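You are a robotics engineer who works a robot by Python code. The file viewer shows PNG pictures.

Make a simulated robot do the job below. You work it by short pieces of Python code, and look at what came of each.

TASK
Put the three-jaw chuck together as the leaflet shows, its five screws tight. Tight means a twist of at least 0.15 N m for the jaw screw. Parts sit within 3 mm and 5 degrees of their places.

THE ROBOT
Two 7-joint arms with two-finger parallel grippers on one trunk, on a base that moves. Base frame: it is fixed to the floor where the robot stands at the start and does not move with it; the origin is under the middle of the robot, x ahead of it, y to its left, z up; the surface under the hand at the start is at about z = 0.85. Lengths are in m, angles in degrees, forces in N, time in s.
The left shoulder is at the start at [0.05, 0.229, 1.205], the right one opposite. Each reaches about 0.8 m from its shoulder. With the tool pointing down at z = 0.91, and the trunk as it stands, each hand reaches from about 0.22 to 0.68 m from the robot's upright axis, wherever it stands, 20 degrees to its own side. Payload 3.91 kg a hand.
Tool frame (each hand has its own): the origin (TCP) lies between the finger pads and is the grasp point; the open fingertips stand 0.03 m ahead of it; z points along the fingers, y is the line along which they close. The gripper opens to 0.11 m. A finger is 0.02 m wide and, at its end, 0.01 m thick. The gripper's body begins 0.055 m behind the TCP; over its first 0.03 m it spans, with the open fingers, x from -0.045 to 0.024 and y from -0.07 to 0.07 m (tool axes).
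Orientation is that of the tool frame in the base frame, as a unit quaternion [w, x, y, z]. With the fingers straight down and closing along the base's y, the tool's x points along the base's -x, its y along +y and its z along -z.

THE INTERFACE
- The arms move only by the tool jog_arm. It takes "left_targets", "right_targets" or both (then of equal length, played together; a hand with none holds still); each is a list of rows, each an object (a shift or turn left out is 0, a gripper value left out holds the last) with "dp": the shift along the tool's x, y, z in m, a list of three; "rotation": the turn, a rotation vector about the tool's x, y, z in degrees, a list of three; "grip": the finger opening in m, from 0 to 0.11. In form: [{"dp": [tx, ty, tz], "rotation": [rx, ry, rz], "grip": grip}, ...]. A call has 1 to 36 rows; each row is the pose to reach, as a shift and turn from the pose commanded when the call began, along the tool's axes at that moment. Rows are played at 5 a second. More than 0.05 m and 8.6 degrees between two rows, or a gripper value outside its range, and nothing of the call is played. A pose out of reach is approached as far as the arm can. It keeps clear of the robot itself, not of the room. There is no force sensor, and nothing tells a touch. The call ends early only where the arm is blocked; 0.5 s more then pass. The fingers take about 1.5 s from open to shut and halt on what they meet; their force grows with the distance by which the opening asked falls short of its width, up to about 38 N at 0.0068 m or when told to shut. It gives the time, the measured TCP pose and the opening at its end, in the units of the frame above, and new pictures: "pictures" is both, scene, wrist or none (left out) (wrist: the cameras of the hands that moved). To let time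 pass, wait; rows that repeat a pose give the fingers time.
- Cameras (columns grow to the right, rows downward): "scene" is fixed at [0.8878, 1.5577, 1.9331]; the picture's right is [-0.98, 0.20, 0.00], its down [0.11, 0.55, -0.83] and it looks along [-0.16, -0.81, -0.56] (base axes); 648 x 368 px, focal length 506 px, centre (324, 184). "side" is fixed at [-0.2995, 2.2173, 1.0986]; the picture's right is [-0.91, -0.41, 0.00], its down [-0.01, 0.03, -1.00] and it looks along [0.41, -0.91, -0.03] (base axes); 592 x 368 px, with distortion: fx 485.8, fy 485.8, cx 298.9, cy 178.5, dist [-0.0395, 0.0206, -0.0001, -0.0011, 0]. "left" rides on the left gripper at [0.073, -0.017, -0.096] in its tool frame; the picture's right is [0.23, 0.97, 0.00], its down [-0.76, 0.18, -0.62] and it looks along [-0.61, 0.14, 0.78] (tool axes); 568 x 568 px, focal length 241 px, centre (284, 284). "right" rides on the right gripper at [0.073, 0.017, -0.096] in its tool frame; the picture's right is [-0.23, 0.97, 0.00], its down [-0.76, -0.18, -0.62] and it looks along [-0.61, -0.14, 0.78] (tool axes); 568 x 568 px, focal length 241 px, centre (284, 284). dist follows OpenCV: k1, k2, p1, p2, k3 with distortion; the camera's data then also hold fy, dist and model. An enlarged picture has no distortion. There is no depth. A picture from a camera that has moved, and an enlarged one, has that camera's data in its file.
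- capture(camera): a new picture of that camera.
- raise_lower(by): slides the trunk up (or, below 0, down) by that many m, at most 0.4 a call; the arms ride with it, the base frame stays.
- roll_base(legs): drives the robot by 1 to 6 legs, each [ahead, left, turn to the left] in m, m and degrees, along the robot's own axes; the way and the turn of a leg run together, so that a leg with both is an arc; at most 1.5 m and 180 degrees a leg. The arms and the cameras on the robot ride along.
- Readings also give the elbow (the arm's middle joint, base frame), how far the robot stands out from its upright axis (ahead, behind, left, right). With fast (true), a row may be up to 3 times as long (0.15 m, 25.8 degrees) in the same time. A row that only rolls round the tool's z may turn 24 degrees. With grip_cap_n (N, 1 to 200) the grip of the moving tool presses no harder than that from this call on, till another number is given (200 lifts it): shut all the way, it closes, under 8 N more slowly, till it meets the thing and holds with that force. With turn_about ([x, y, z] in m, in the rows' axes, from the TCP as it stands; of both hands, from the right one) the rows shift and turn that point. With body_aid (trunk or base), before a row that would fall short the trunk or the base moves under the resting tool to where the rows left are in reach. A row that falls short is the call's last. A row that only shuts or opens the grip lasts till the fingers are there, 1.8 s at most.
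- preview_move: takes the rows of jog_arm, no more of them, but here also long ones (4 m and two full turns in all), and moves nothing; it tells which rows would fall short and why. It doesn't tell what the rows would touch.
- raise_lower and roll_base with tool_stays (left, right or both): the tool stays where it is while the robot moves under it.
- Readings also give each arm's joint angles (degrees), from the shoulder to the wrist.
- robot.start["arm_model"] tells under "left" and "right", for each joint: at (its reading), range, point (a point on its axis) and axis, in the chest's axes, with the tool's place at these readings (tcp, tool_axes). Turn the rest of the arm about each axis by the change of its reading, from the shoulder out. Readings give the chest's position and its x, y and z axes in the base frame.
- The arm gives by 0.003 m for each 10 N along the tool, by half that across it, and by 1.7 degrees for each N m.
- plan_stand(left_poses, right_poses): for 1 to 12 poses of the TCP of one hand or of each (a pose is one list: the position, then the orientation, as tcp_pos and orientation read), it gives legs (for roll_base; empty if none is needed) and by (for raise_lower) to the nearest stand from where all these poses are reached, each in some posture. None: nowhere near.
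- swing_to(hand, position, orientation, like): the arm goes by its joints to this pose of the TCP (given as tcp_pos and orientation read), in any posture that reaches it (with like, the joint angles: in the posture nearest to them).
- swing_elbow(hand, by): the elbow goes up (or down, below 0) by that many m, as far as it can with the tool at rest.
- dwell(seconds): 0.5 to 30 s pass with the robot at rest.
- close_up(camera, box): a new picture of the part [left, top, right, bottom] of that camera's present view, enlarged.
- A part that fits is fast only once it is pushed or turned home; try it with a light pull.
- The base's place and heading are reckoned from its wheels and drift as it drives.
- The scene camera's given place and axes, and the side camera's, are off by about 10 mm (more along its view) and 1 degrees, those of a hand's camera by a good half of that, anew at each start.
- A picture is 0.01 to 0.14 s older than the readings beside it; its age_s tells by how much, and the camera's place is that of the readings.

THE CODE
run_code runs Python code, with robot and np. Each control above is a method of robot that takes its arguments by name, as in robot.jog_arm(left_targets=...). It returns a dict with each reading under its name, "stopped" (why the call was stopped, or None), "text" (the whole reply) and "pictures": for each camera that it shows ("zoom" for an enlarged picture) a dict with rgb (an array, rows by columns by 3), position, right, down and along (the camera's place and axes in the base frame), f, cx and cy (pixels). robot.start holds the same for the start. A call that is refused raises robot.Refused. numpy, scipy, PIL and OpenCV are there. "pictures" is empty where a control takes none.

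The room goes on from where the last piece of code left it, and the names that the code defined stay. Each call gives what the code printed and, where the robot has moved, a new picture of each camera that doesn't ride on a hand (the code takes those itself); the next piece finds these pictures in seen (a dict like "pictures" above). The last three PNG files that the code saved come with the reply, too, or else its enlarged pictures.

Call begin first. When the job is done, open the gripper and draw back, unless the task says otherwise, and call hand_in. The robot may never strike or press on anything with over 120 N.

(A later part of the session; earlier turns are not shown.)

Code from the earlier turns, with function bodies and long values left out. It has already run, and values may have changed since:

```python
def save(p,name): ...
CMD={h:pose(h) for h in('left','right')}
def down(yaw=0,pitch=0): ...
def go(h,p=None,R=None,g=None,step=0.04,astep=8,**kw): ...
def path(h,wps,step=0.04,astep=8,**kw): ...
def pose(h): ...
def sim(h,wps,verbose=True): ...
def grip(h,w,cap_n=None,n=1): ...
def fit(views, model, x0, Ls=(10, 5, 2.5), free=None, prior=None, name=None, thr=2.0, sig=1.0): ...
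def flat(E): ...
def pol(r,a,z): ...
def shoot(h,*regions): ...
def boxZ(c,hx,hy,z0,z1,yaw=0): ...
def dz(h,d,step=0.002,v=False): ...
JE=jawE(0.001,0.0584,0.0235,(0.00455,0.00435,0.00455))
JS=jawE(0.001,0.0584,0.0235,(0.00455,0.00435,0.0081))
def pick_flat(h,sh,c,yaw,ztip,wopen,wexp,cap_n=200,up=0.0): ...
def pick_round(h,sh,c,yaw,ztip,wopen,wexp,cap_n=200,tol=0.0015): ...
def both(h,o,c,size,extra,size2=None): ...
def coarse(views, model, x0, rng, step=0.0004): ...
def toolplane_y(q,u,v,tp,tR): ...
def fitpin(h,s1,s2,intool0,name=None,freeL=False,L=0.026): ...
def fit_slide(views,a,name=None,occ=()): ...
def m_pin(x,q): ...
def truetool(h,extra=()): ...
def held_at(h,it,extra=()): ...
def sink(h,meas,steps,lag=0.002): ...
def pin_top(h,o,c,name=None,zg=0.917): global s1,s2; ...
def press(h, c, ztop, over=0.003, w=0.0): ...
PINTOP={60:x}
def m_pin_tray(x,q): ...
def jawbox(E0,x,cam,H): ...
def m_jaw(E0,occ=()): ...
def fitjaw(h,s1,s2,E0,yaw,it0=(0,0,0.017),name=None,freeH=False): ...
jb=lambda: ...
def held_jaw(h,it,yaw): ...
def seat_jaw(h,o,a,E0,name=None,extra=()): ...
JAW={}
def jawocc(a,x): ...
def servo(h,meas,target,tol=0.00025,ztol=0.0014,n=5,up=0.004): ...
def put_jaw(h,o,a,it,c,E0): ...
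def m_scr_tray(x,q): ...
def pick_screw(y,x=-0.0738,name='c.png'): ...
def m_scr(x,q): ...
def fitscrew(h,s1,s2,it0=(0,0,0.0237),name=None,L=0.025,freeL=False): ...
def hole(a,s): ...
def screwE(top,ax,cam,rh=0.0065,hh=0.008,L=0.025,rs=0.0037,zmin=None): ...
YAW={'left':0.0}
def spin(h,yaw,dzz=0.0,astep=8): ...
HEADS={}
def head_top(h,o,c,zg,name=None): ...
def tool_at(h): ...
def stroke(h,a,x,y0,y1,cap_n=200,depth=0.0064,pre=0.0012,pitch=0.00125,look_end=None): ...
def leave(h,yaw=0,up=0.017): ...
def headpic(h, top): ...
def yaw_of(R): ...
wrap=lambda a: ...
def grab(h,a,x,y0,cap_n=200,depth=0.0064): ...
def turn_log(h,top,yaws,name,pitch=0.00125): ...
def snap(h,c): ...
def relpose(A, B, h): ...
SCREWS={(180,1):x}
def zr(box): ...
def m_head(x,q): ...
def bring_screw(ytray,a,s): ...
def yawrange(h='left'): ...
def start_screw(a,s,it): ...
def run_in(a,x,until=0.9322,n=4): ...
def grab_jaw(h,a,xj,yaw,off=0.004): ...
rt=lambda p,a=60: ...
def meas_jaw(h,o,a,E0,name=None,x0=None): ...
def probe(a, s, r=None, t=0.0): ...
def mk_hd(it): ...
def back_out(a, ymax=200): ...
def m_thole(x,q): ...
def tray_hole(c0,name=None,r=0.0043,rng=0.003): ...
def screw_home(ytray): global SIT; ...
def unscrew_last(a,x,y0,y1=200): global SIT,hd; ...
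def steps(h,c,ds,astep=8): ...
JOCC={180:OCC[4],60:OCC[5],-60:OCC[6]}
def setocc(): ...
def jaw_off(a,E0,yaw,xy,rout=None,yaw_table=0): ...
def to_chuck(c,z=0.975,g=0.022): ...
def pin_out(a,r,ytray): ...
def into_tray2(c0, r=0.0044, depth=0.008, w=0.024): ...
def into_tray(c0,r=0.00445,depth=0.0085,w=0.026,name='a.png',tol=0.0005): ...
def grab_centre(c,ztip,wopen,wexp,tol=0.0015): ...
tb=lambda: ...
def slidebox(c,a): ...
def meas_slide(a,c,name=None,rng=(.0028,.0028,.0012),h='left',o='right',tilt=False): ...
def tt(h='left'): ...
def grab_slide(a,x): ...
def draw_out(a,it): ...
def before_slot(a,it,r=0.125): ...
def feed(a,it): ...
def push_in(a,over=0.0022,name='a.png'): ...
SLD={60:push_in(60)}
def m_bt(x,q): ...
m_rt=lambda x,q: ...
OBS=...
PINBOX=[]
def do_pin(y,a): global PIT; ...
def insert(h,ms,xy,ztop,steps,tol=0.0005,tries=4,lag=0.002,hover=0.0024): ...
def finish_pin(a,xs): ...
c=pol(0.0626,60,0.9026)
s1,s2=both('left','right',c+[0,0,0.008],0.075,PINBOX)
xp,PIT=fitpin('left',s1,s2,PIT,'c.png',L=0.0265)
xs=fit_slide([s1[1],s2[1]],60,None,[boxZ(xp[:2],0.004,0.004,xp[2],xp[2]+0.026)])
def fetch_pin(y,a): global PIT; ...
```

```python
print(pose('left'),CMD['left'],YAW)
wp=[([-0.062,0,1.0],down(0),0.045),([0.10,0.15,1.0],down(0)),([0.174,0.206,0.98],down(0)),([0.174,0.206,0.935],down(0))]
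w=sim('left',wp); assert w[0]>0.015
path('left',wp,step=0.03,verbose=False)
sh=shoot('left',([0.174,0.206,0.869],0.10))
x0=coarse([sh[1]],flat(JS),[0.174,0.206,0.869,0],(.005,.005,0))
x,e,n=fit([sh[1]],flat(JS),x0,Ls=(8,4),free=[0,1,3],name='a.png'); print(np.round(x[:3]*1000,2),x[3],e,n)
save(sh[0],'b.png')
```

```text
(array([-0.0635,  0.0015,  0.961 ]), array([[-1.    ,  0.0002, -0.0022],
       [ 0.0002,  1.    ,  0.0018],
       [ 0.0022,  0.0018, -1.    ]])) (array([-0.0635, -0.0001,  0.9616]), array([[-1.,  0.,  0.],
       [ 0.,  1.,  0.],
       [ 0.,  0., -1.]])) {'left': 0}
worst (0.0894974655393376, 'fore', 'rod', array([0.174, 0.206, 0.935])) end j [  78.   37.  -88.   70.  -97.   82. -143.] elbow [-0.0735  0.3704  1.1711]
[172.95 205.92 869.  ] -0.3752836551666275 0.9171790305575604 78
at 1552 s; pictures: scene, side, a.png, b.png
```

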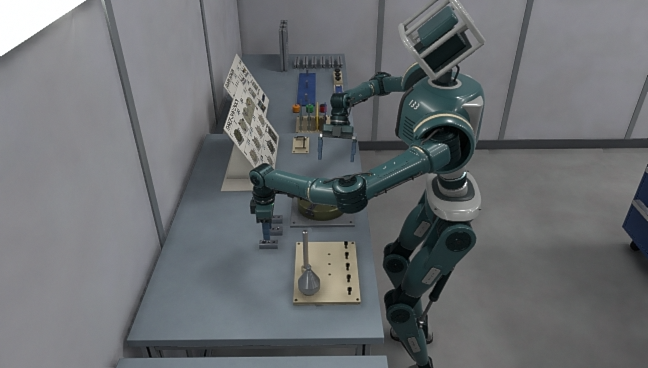

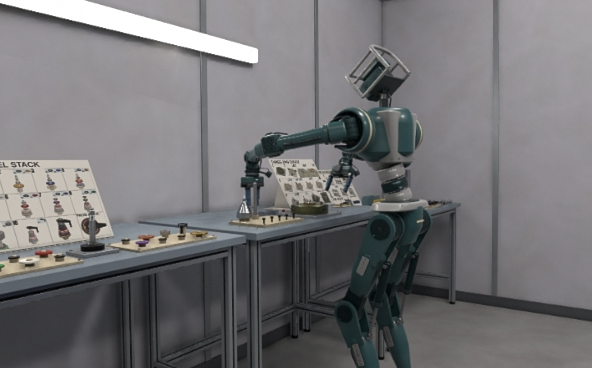

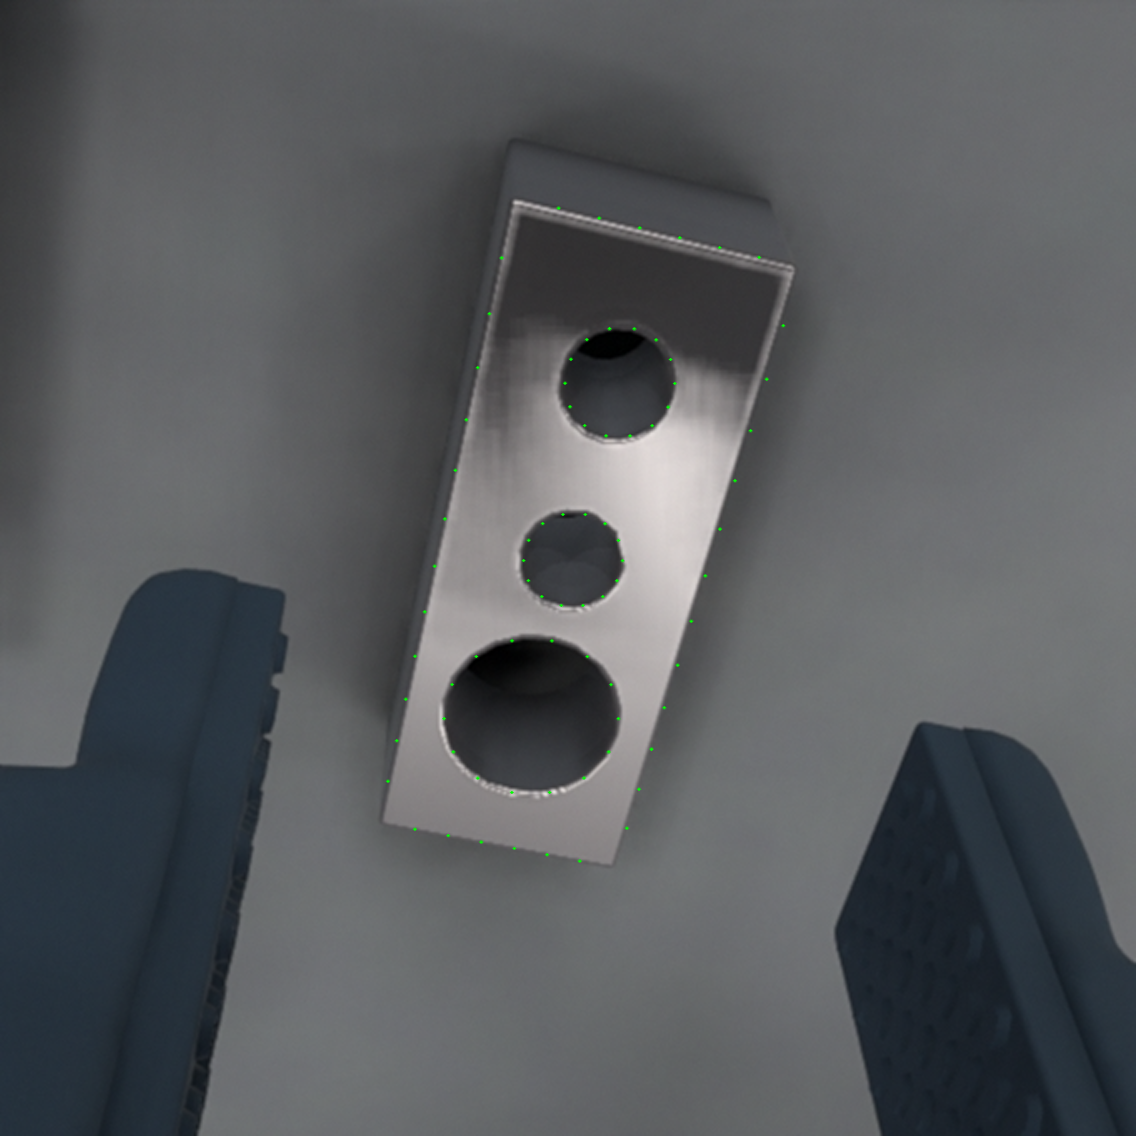

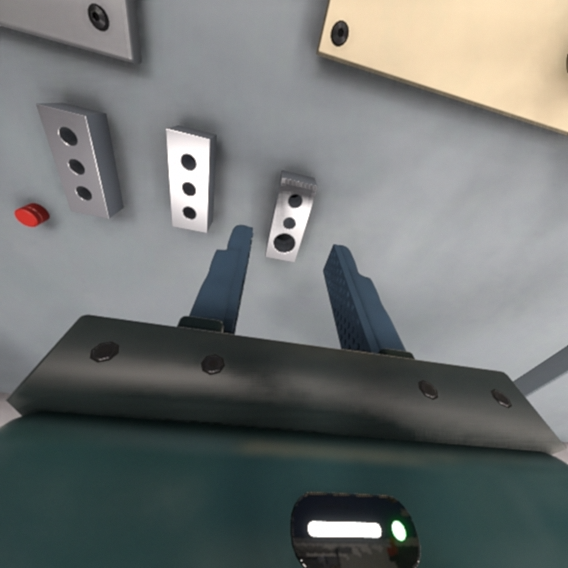

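```python
pick_flat('left',sh,x[:2],0,0.855,0.045,0.0234)
go('left',CMD['left'][0]*[1,1,0]+[0,0,0.99],None,step=0.02,verbose=False)
a=180; c=np.array([PINTOP[a][0],PINTOP[a][1],0.93]); print(PINTOP)
wp=[([0.10,0.15,1.0],down(0)),([c[0],c[1],1.0],down(0))]
w=sim('left',wp); assert w[0]>0.015
path('left',wp,step=0.03,verbose=False)
go('left',[c[0],c[1],0.919+0.008+0.0055+0.0305],None,step=0.008,verbose=False)
s1,s2=both('left','right',c+[0,0,0.005],0.10,PINBOX+[boxZ(c,.032,.013,.923,.948,a)])
xj,JIT,JR=fitjaw('left',s1,s2,JS,0,name='a.png')
```

```text
left grip 0.0238
{60: array([ 0.0311,  0.0544,  0.9193,  0.2262, -0.4972]), -60: array([ 0.0316, -0.0539,  0.919 , -0.1992, -0.137 ]), 180: array([-0.0621, -0.0002,  0.919 , -0.7315,  2.0048])}
worst (0.11419681131093776, 'body', 'rod', array([0.155, 0.192, 0.992])) end j [ 80.  23. -87. 116. -99.  93. -83.] elbow [-0.0433  0.2996  1.1766]
   jaw top [-61.97   0.44 944.31] [-0.45  0.03 -0.66] H 19.6 0.48 157 bottom in tool [-0.31 -0.34 36.07]
at 1561 s; pictures: scene, side, a.png
```

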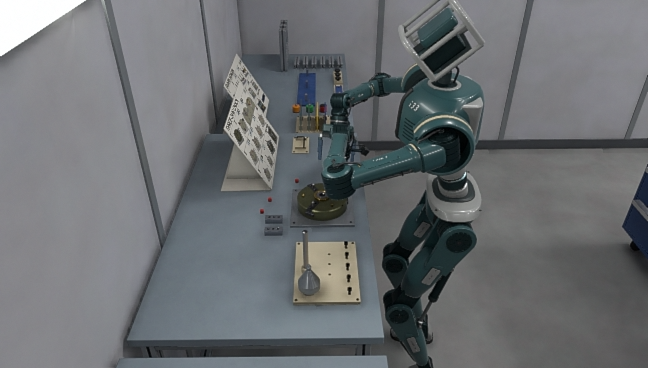

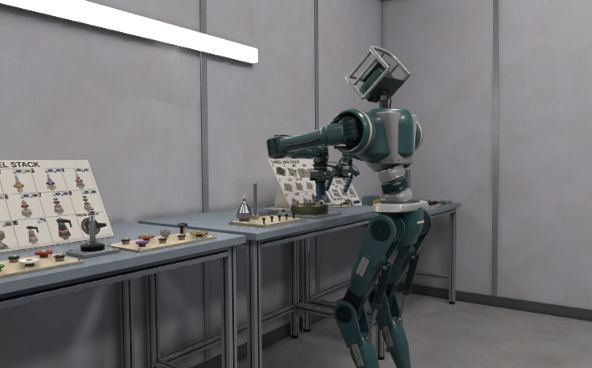

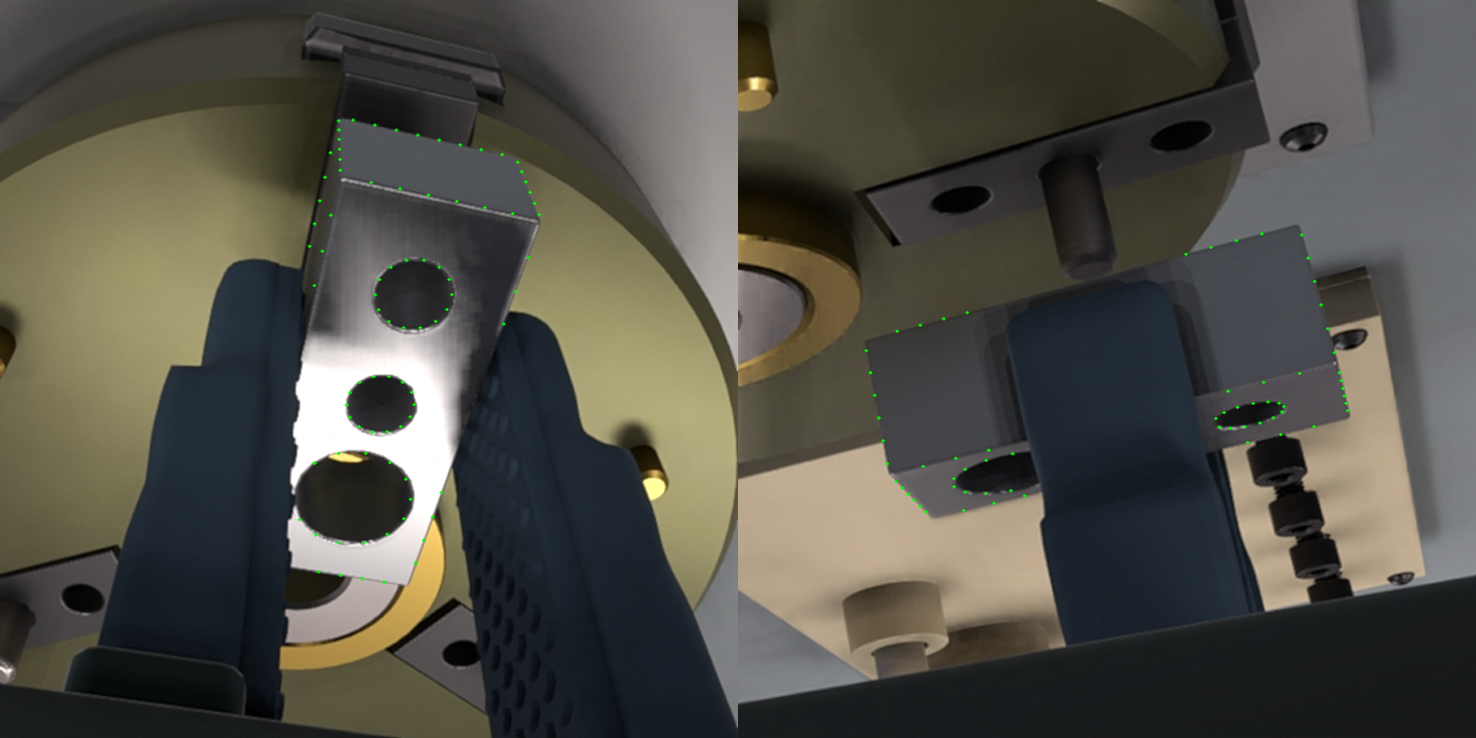

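```python
put_jaw('left','right',180,JIT,np.array([-0.0623,-0.0002]),JS)
```

```text
off mm [0.32 0.46 2.75]
   off mm [ 0.44 -0.66  0.69]
   off mm [ 0.27 -0.56 -0.37]
   off mm [ 0.39 -0.61  0.83]
   off mm [-0.11  0.66 -0.1 ]
   off mm [-0.05  0.57 -0.35]
True
   at [-62.26   0.45 918.85] lag 1.2
   at [-62.18  -0.5  914.15] lag 0.51
   at [-62.68  -0.05 909.3 ] lag 0.66
   at [-62.86  -0.03 904.38] lag -0.27
True
   at [-62.74  -0.78 903.09] lag 1.09
   at [-62.76  -0.85 903.08] lag 3.08
left grip 0.0445
   jaw 180 r,t,z [ 62.7    0.5  922.48] [-0.06  0.09 -0.41] 0.48 215
at 1574 s; pictures: scene, side, a.png
```

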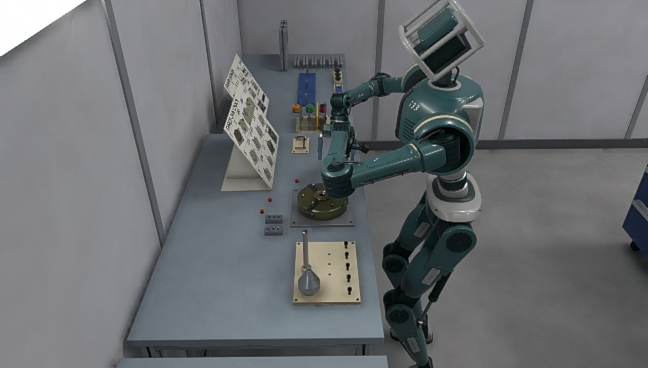

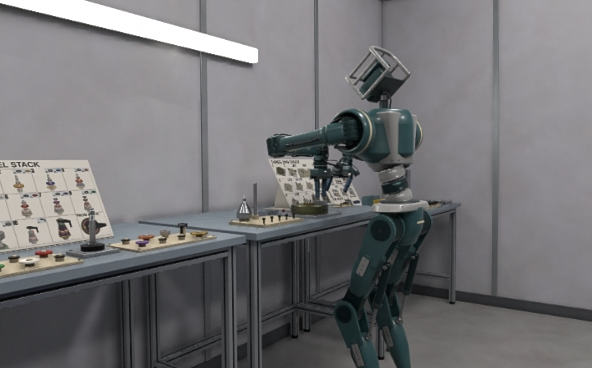

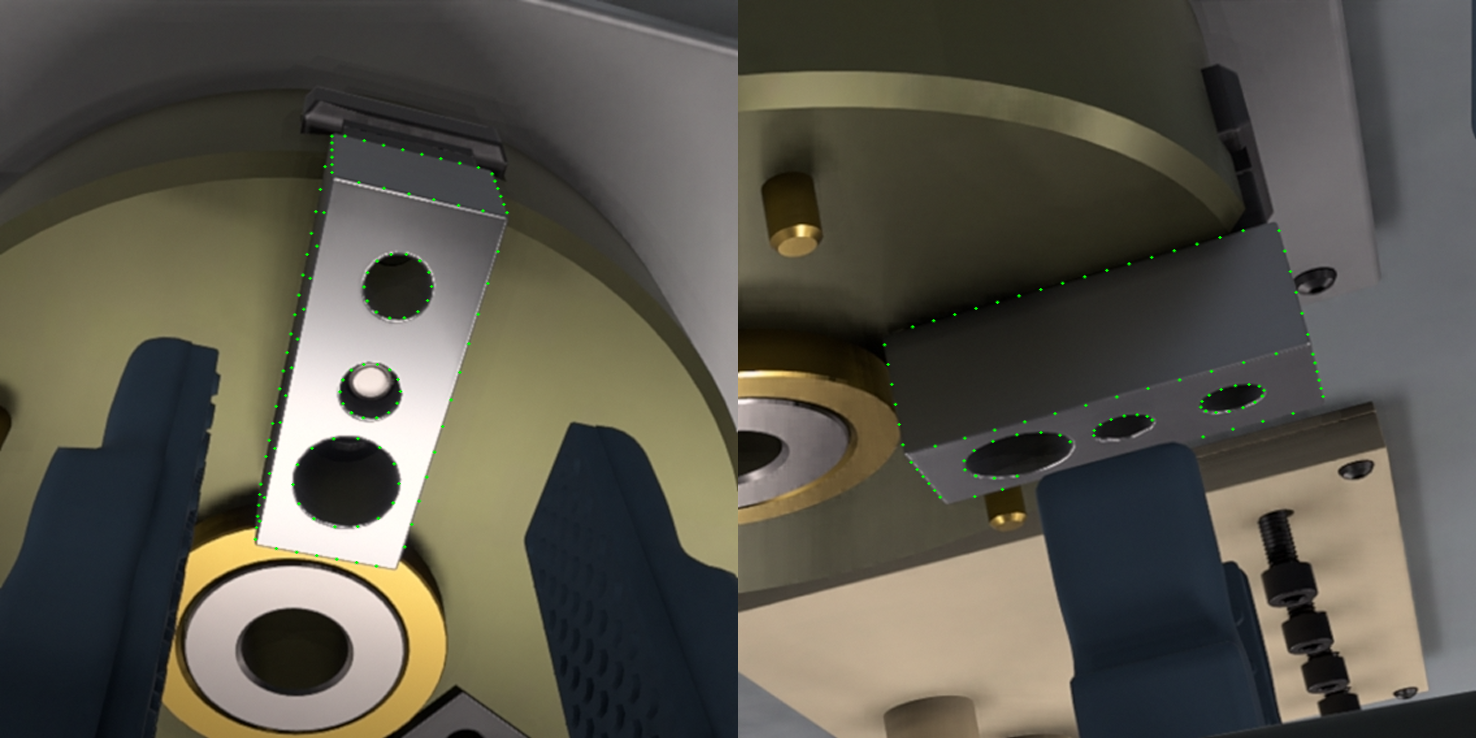

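```python
JOCC[180]=jawocc(180,JAW[180]); setocc()
print({k:(np.round(v[0],3),) for k,v in OBS.items()})
def fetch_jaw(xy,myaw):
    go('left',CMD['left'][0]*[1,1,0]+[0,0,1.0],None,g=0.045,step=0.02,verbose=False); spin('left',0,astep=20)
    wp=[([0.10,0.1,1.0],down(0)),([xy[0],xy[1],0.98],down(0)),([xy[0],xy[1],0.935],down(0))]
    w=sim('left',wp); assert w[0]>0.015
    path('left',wp,step=0.03,verbose=False)
    sh=shoot('left',([xy[0],xy[1],0.869],0.10))
    x0=coarse([sh[1]],flat(JE),[xy[0],xy[1],0.869,myaw],(.005,.005,0))
    x,e,n=fit([sh[1]],flat(JE),x0,Ls=(8,4),free=[0,1,3],name='a.png'); print(np.round(x[:3]*1000,2),x[3],e,n)
    return sh,x
sh,x=fetch_jaw((0.165,0.139),180)
print(sim('right',[OBS[60]]))
```

```text
{60: (array([-0.028, -0.158,  0.99 ]),), 180: (array([-0.054, -0.166,  0.985]),), -60: (array([-0.065, -0.2  ,  0.99 ]),)}
worst (0.10165084391956788, 'fore', 'rod', array([0.165, 0.139, 0.935])) end j [  79.   31.  -89.   71.  -98.   82. -134.] elbow [-0.0569  0.3373  1.1679]
[165.02 138.26 869.  ] 180.1152933428006 0.4643689655911236 78
worst (0.15502676732281567, 'body', 'chuck', array([-0.028, -0.158,  0.99 ])) end j [ 51.  53. -59. 120. -95.  70. 153.] elbow [-0.2358 -0.4883  1.1058]
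(0.15502676732281567, 'body', 'chuck', array([-0.028, -0.158,  0.99 ]))
at 1577 s; pictures: scene, side, a.png
```

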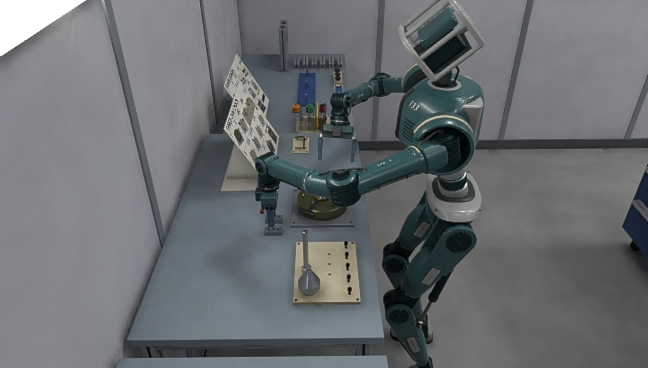

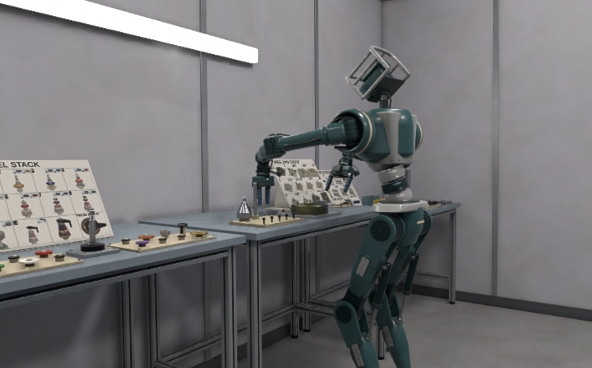

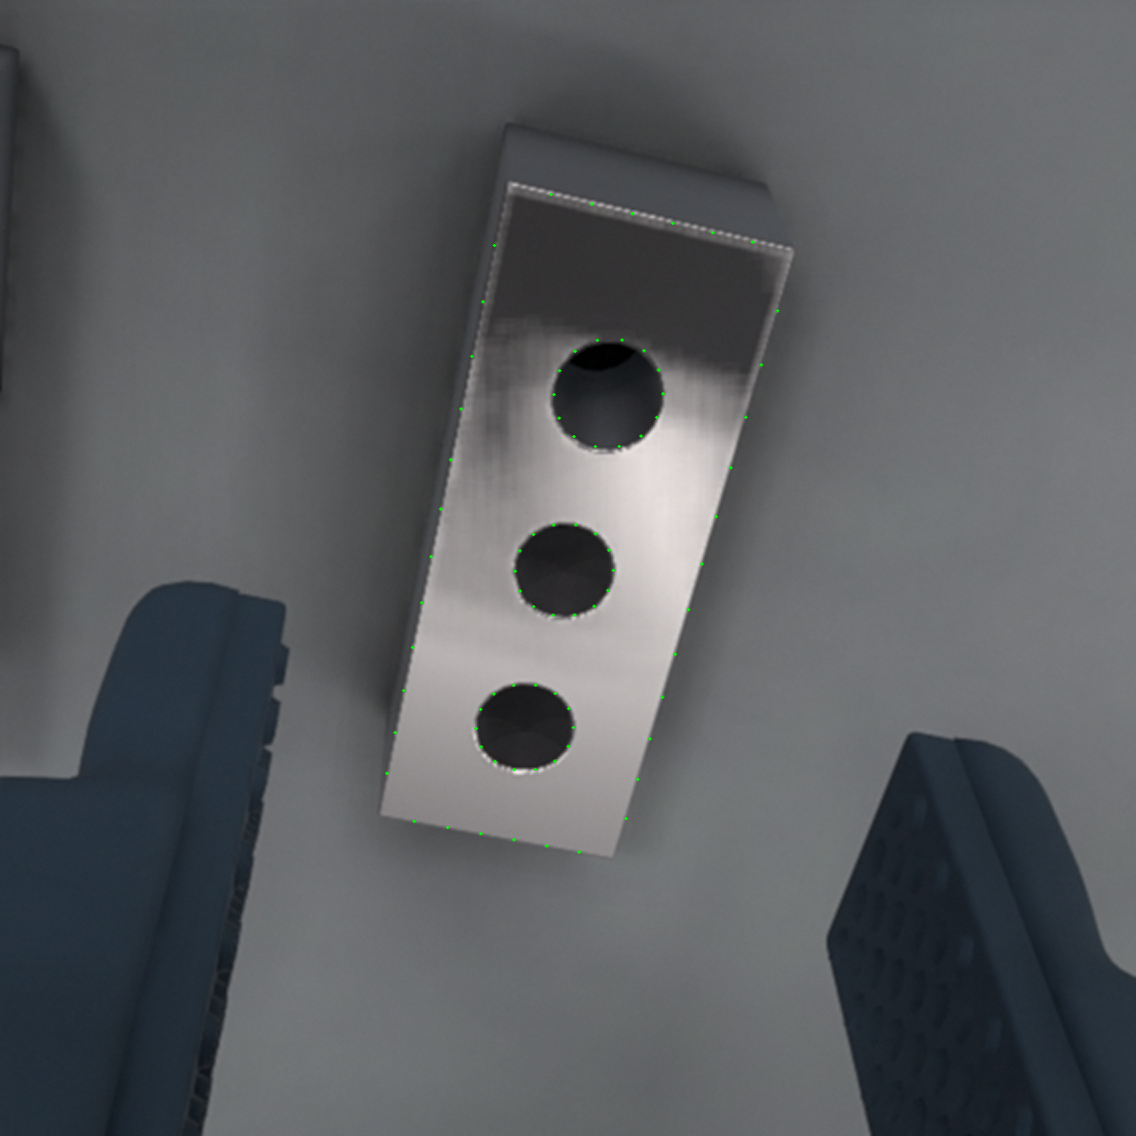

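```python
pick_flat('left',sh,x[:2],0,0.855,0.045,0.0234)
go('left',CMD['left'][0]*[1,1,0]+[0,0,1.0],None,step=0.02,verbose=False)
go('right',*OBS[60],verbose=False)
def over_pin(a,yaw,myaw):
    c=np.array([PINTOP[a][0],PINTOP[a][1],0.93])
    wp=[([c[0],c[1],1.0],down(0))]
    w=sim('left',wp); assert w[0]>0.015
    path('left',wp,step=0.03,verbose=False); spin('left',yaw,astep=15)
    go('left',[c[0],c[1],0.919+0.008+0.0055+0.0305],None,step=0.008,verbose=False)
    s1,s2=both('left','right',c+[0,0,0.005],0.10,PINBOX+[boxZ(c,.032,.013,.923,.948,a)])
    return fitjaw('left',s1,s2,JE,myaw,name='a.png')
xj,JIT,JR=over_pin(60,60,240)
```

```text
left grip 0.0239
worst (0.13742946110721166, 'elbow', 'rod', array([0.031, 0.054, 1.   ])) end j [  83.   32.  -87.  104.  -96.   91. -103.] elbow [-0.0558  0.3422  1.1878]
   jaw top [ 30.14  53.41 945.53] [239.56  -0.15   0.04] H 19.6 0.43 182 bottom in tool [ 0.66  0.   35.92]
at 1587 s; pictures: scene, side, a.png
```

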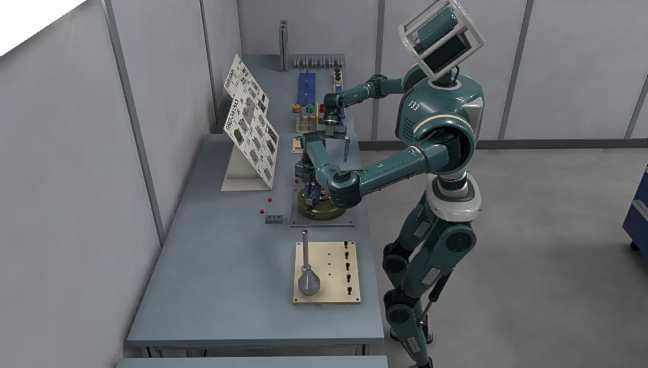

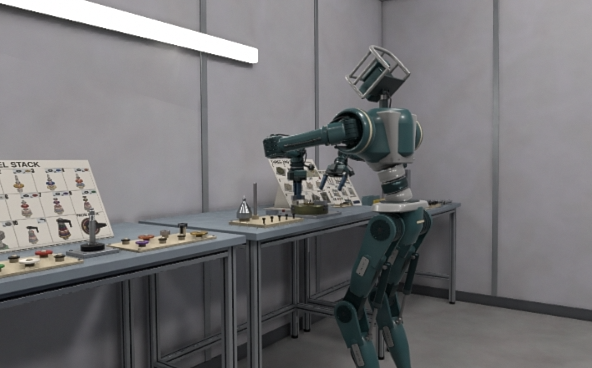

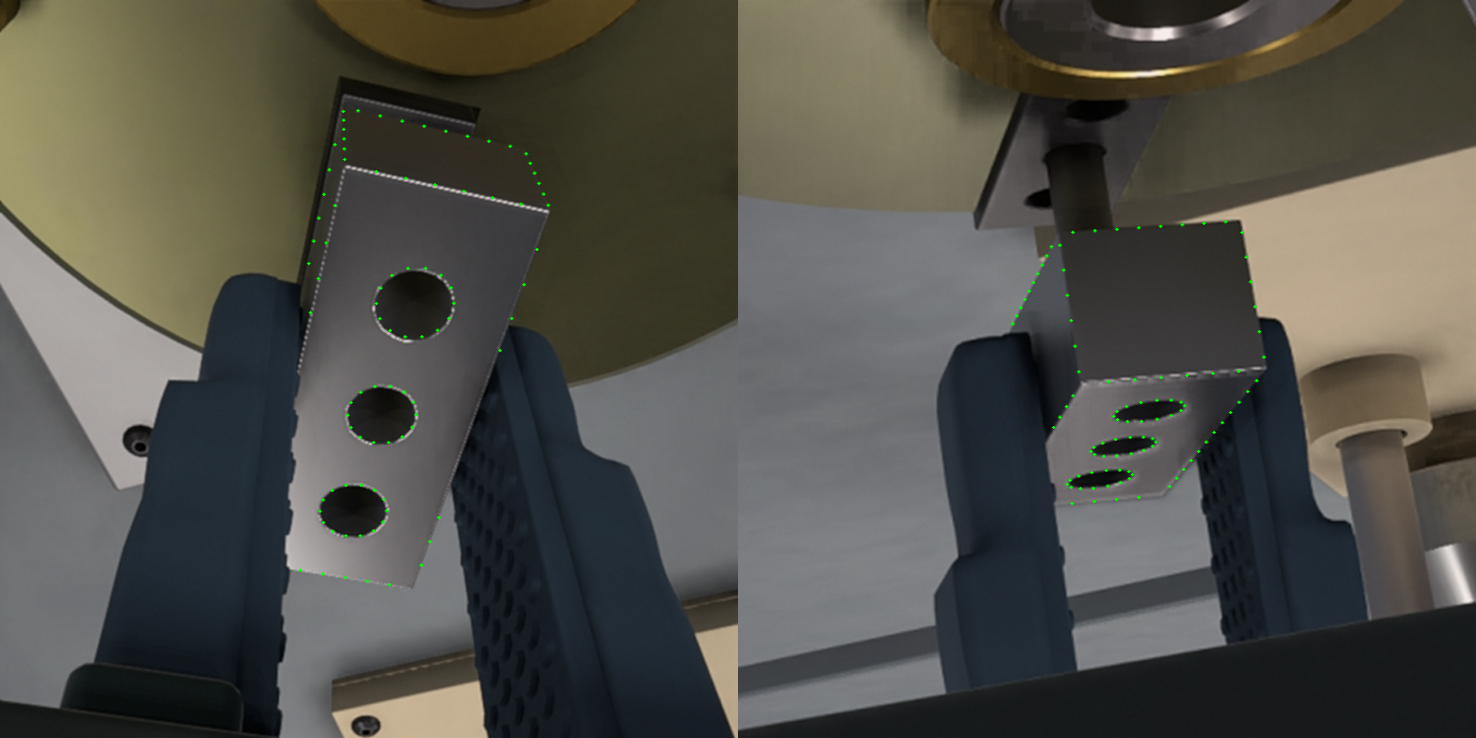

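```python
put_jaw('left','right',60,JIT,PINTOP[60][:2],JE)
```

```text
off mm [-1.   -1.03  3.92]
   off mm [ 0.23 -0.77  0.77]
   off mm [-0.66 -0.82  0.69]
   off mm [-0.13 -0.53 -0.63]
True
   at [ 31.29  53.98 917.47] lag 0.08
   at [ 31.56  54.03 914.25] lag 0.86
   at [ 30.56  53.95 909.07] lag 0.68
   at [ 31.81  54.21 904.74] lag 0.35
True
   at [ 31.57  54.08 903.23] lag 1.23
   at [ 31.57  54.04 903.21] lag 3.21
left grip 0.0447
   jaw 60 r,t,z [ 62.83  -0.33 922.69] [-0.25 -0.12  0.57] 0.4 216
at 1597 s; pictures: scene, side, a.png
```

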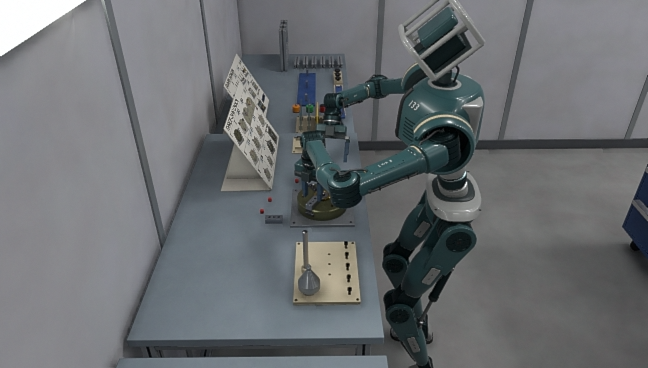

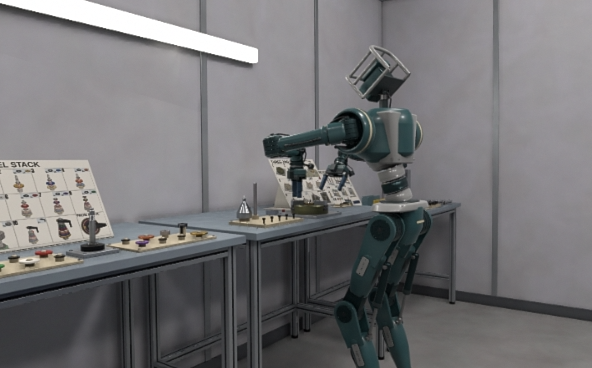

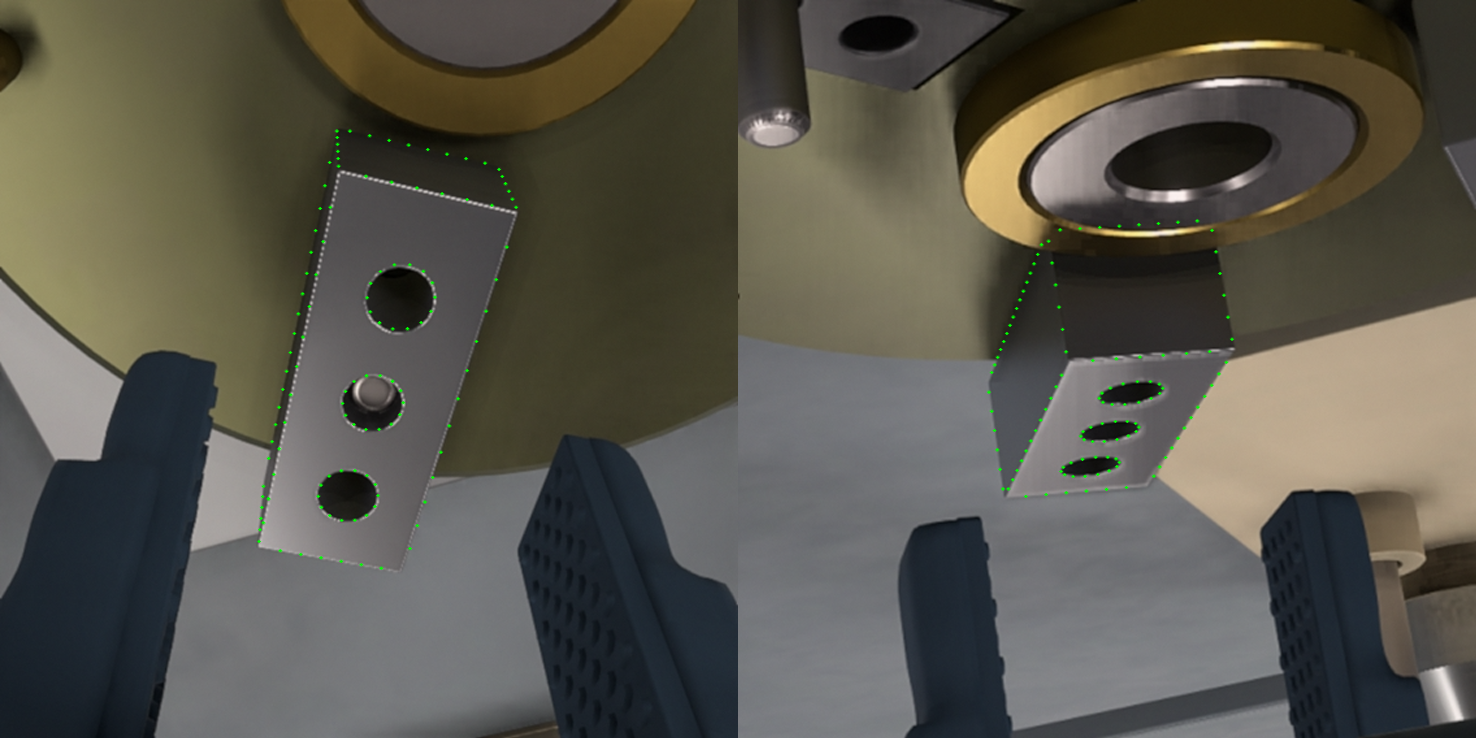

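```python
JOCC[60]=jawocc(60,JAW[60]); setocc()
sh,x=fetch_jaw((0.165,0.074),0)
go('right',*OBS[-60],verbose=False)
```

```text
worst (0.09286994047483785, 'body', 'chuck', array([0.165, 0.074, 0.935])) end j [  79.   21.  -89.   65.  -98.   83. -130.] elbow [-0.0426  0.2876  1.1661]
[166.2   73.27 869.  ] -0.11751272062020031 0.4796003150874011 78
at 1602 s; pictures: scene, side, a.png
```

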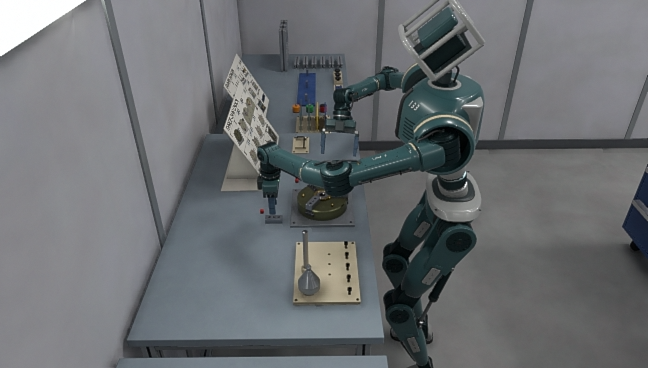

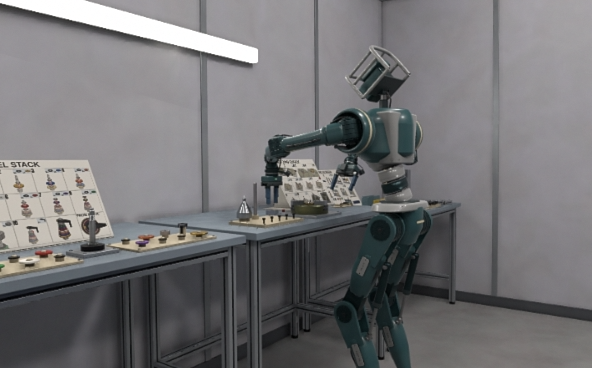

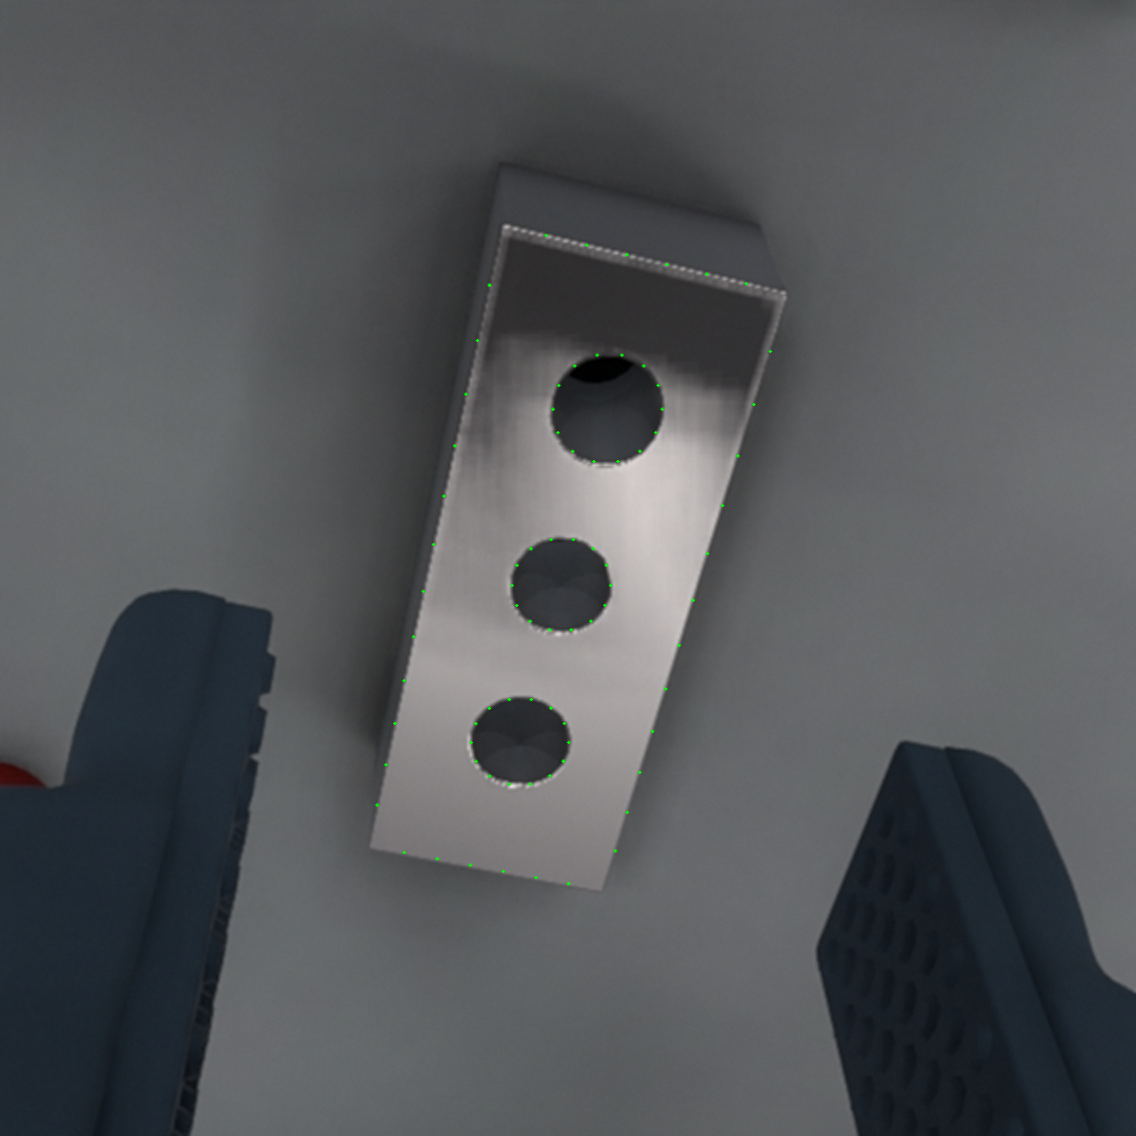

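```python
pick_flat('left',sh,x[:2],0,0.855,0.045,0.0234)
go('left',CMD['left'][0]*[1,1,0]+[0,0,1.0],None,step=0.02,verbose=False)
xj,JIT,JR=over_pin(-60,120,120)
```

```text
left grip 0.0237
worst (0.13899795752858224, 'body', 'chuck', array([ 0.032, -0.054,  1.   ])) end j [ 83.  12. -88.  89. -96.  91. -98.] elbow [-0.0322  0.24    1.1886]
   jaw top [ 31.62 -53.87 945.91] [119.52   0.07  -0.33] H 19.6 0.38 154 bottom in tool [-0.04 -0.07 35.57]
at 1613 s; pictures: scene, side, a.png
```

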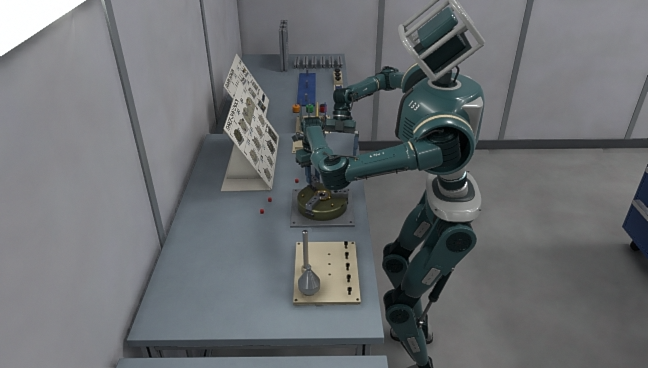

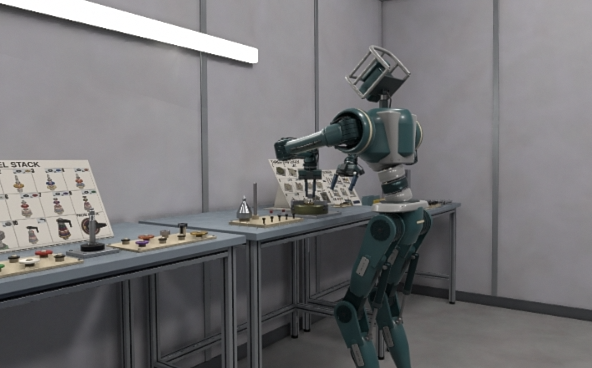

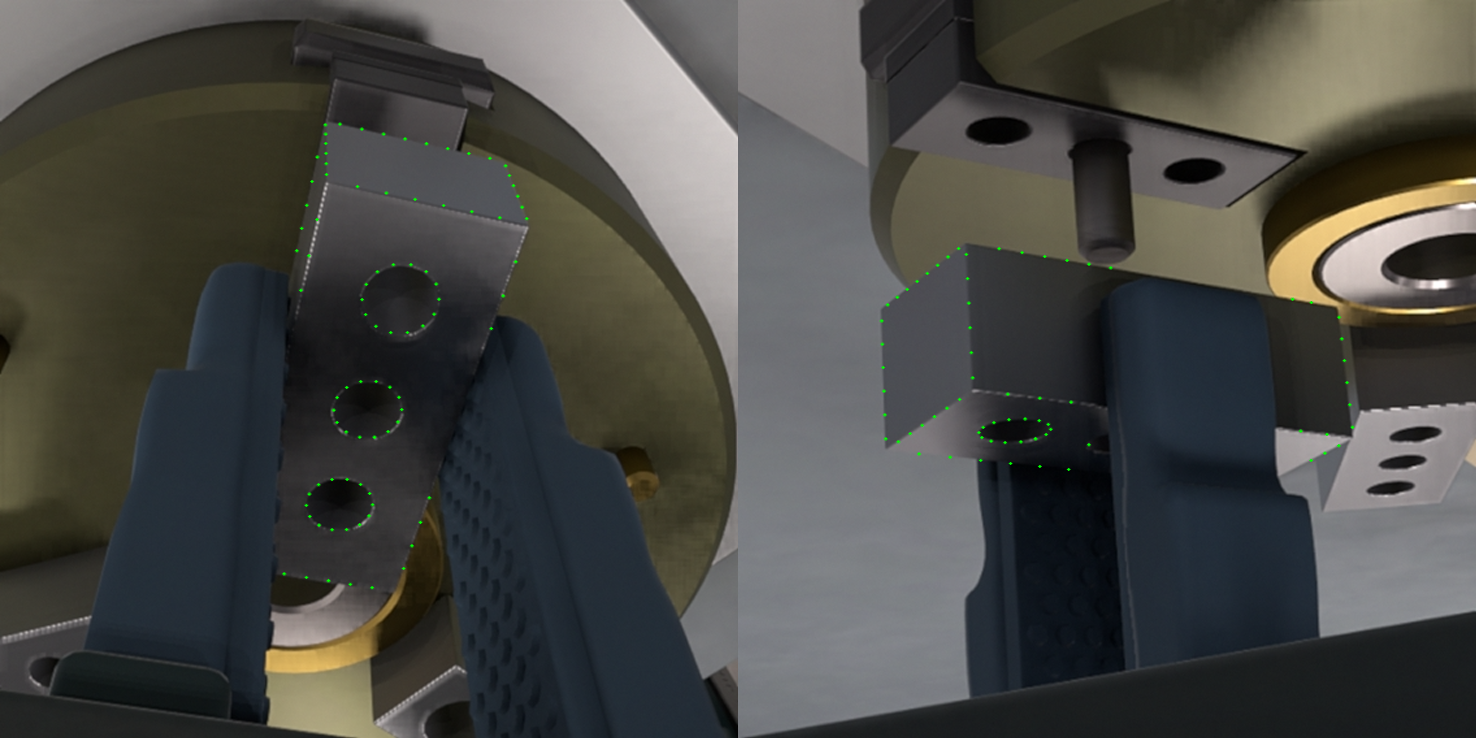

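```python
put_jaw('left','right',-60,JIT,PINTOP[-60][:2],JE)
```

```text
off mm [0.19 0.04 4.32]
   off mm [-0.65 -0.32  0.24]
   off mm [-0.33 -0.13  0.05]
True
   at [ 31.47 -53.9  918.13] lag 0.06
   at [ 31.74 -53.75 914.1 ] lag 0.04
   at [ 32.01 -53.73 908.5 ] lag -0.56
   at [ 32.07 -53.87 904.83] lag -0.23
True
   at [ 32.18 -53.9  902.93] lag 0.94
   at [ 31.91 -53.95 902.96] lag 2.98
left grip 0.0444
   jaw -60 r,t,z [ 62.32  -0.07 922.67] [-0.31  0.08  0.1 ] 0.37 219
at 1622 s; pictures: scene, side, a.png
```

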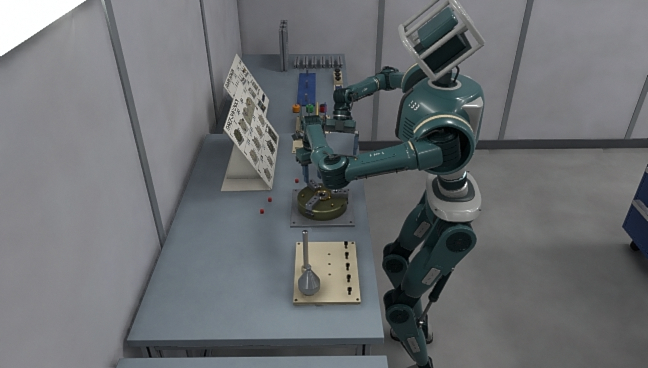

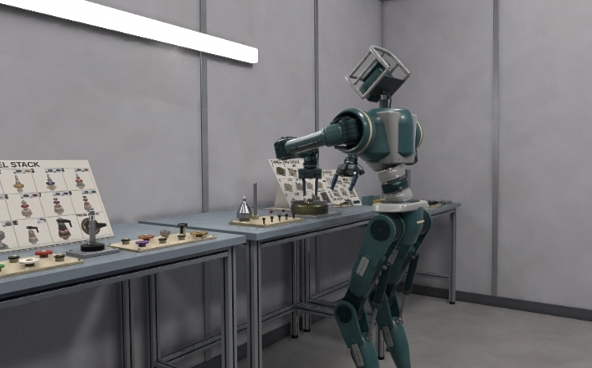

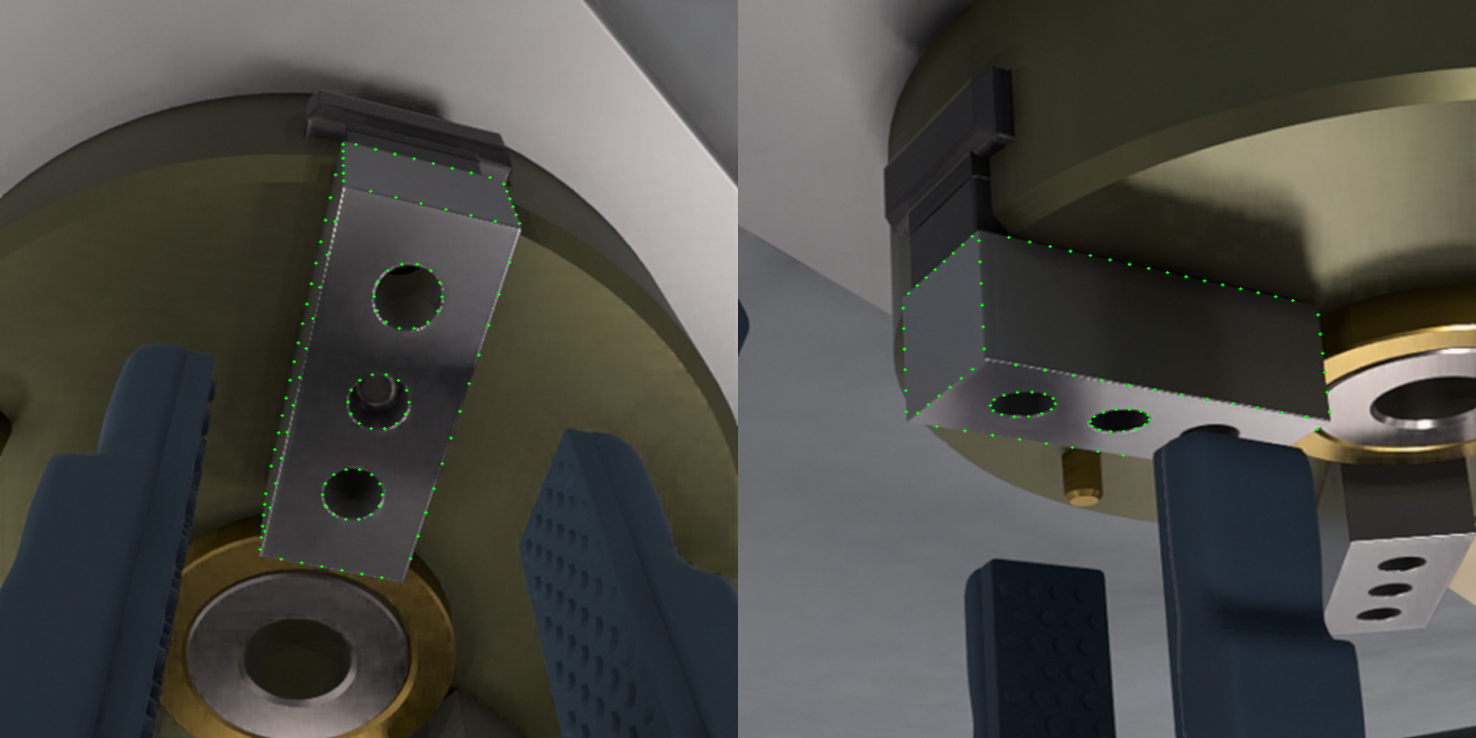

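```python
JOCC[-60]=jawocc(-60,JAW[-60]); setocc()
print(HEADS,SCREWS)
SIT=bring_screw(0.2302,-60,-1); hd=mk_hd(SIT)
```

```text
{} {}
   screw [-72.55 230.67 884.2 ] 0.22 53
left grip 0.0115
worst (0.12040455554772048, 'body', 'rod', array([-0.069,  0.21 ,  1.003])) end j [ 86.  15. -89.  93. -94.  90. -97.] elbow [-0.0326  0.2553  1.2012]
   screw top [ 23.03 -39.74 961.58] [-0.5  0.6] L 24.5 0.36 111 top in tool [-0.01  0.32 22.12] tip in tool [ 0.34  0.1  54.62]
   jaw -60 r,t,z [ 62.26  -0.03 922.67] -0.39 0.4 155
at 1638 s; pictures: scene, side, c.png, a.png, b.png
```

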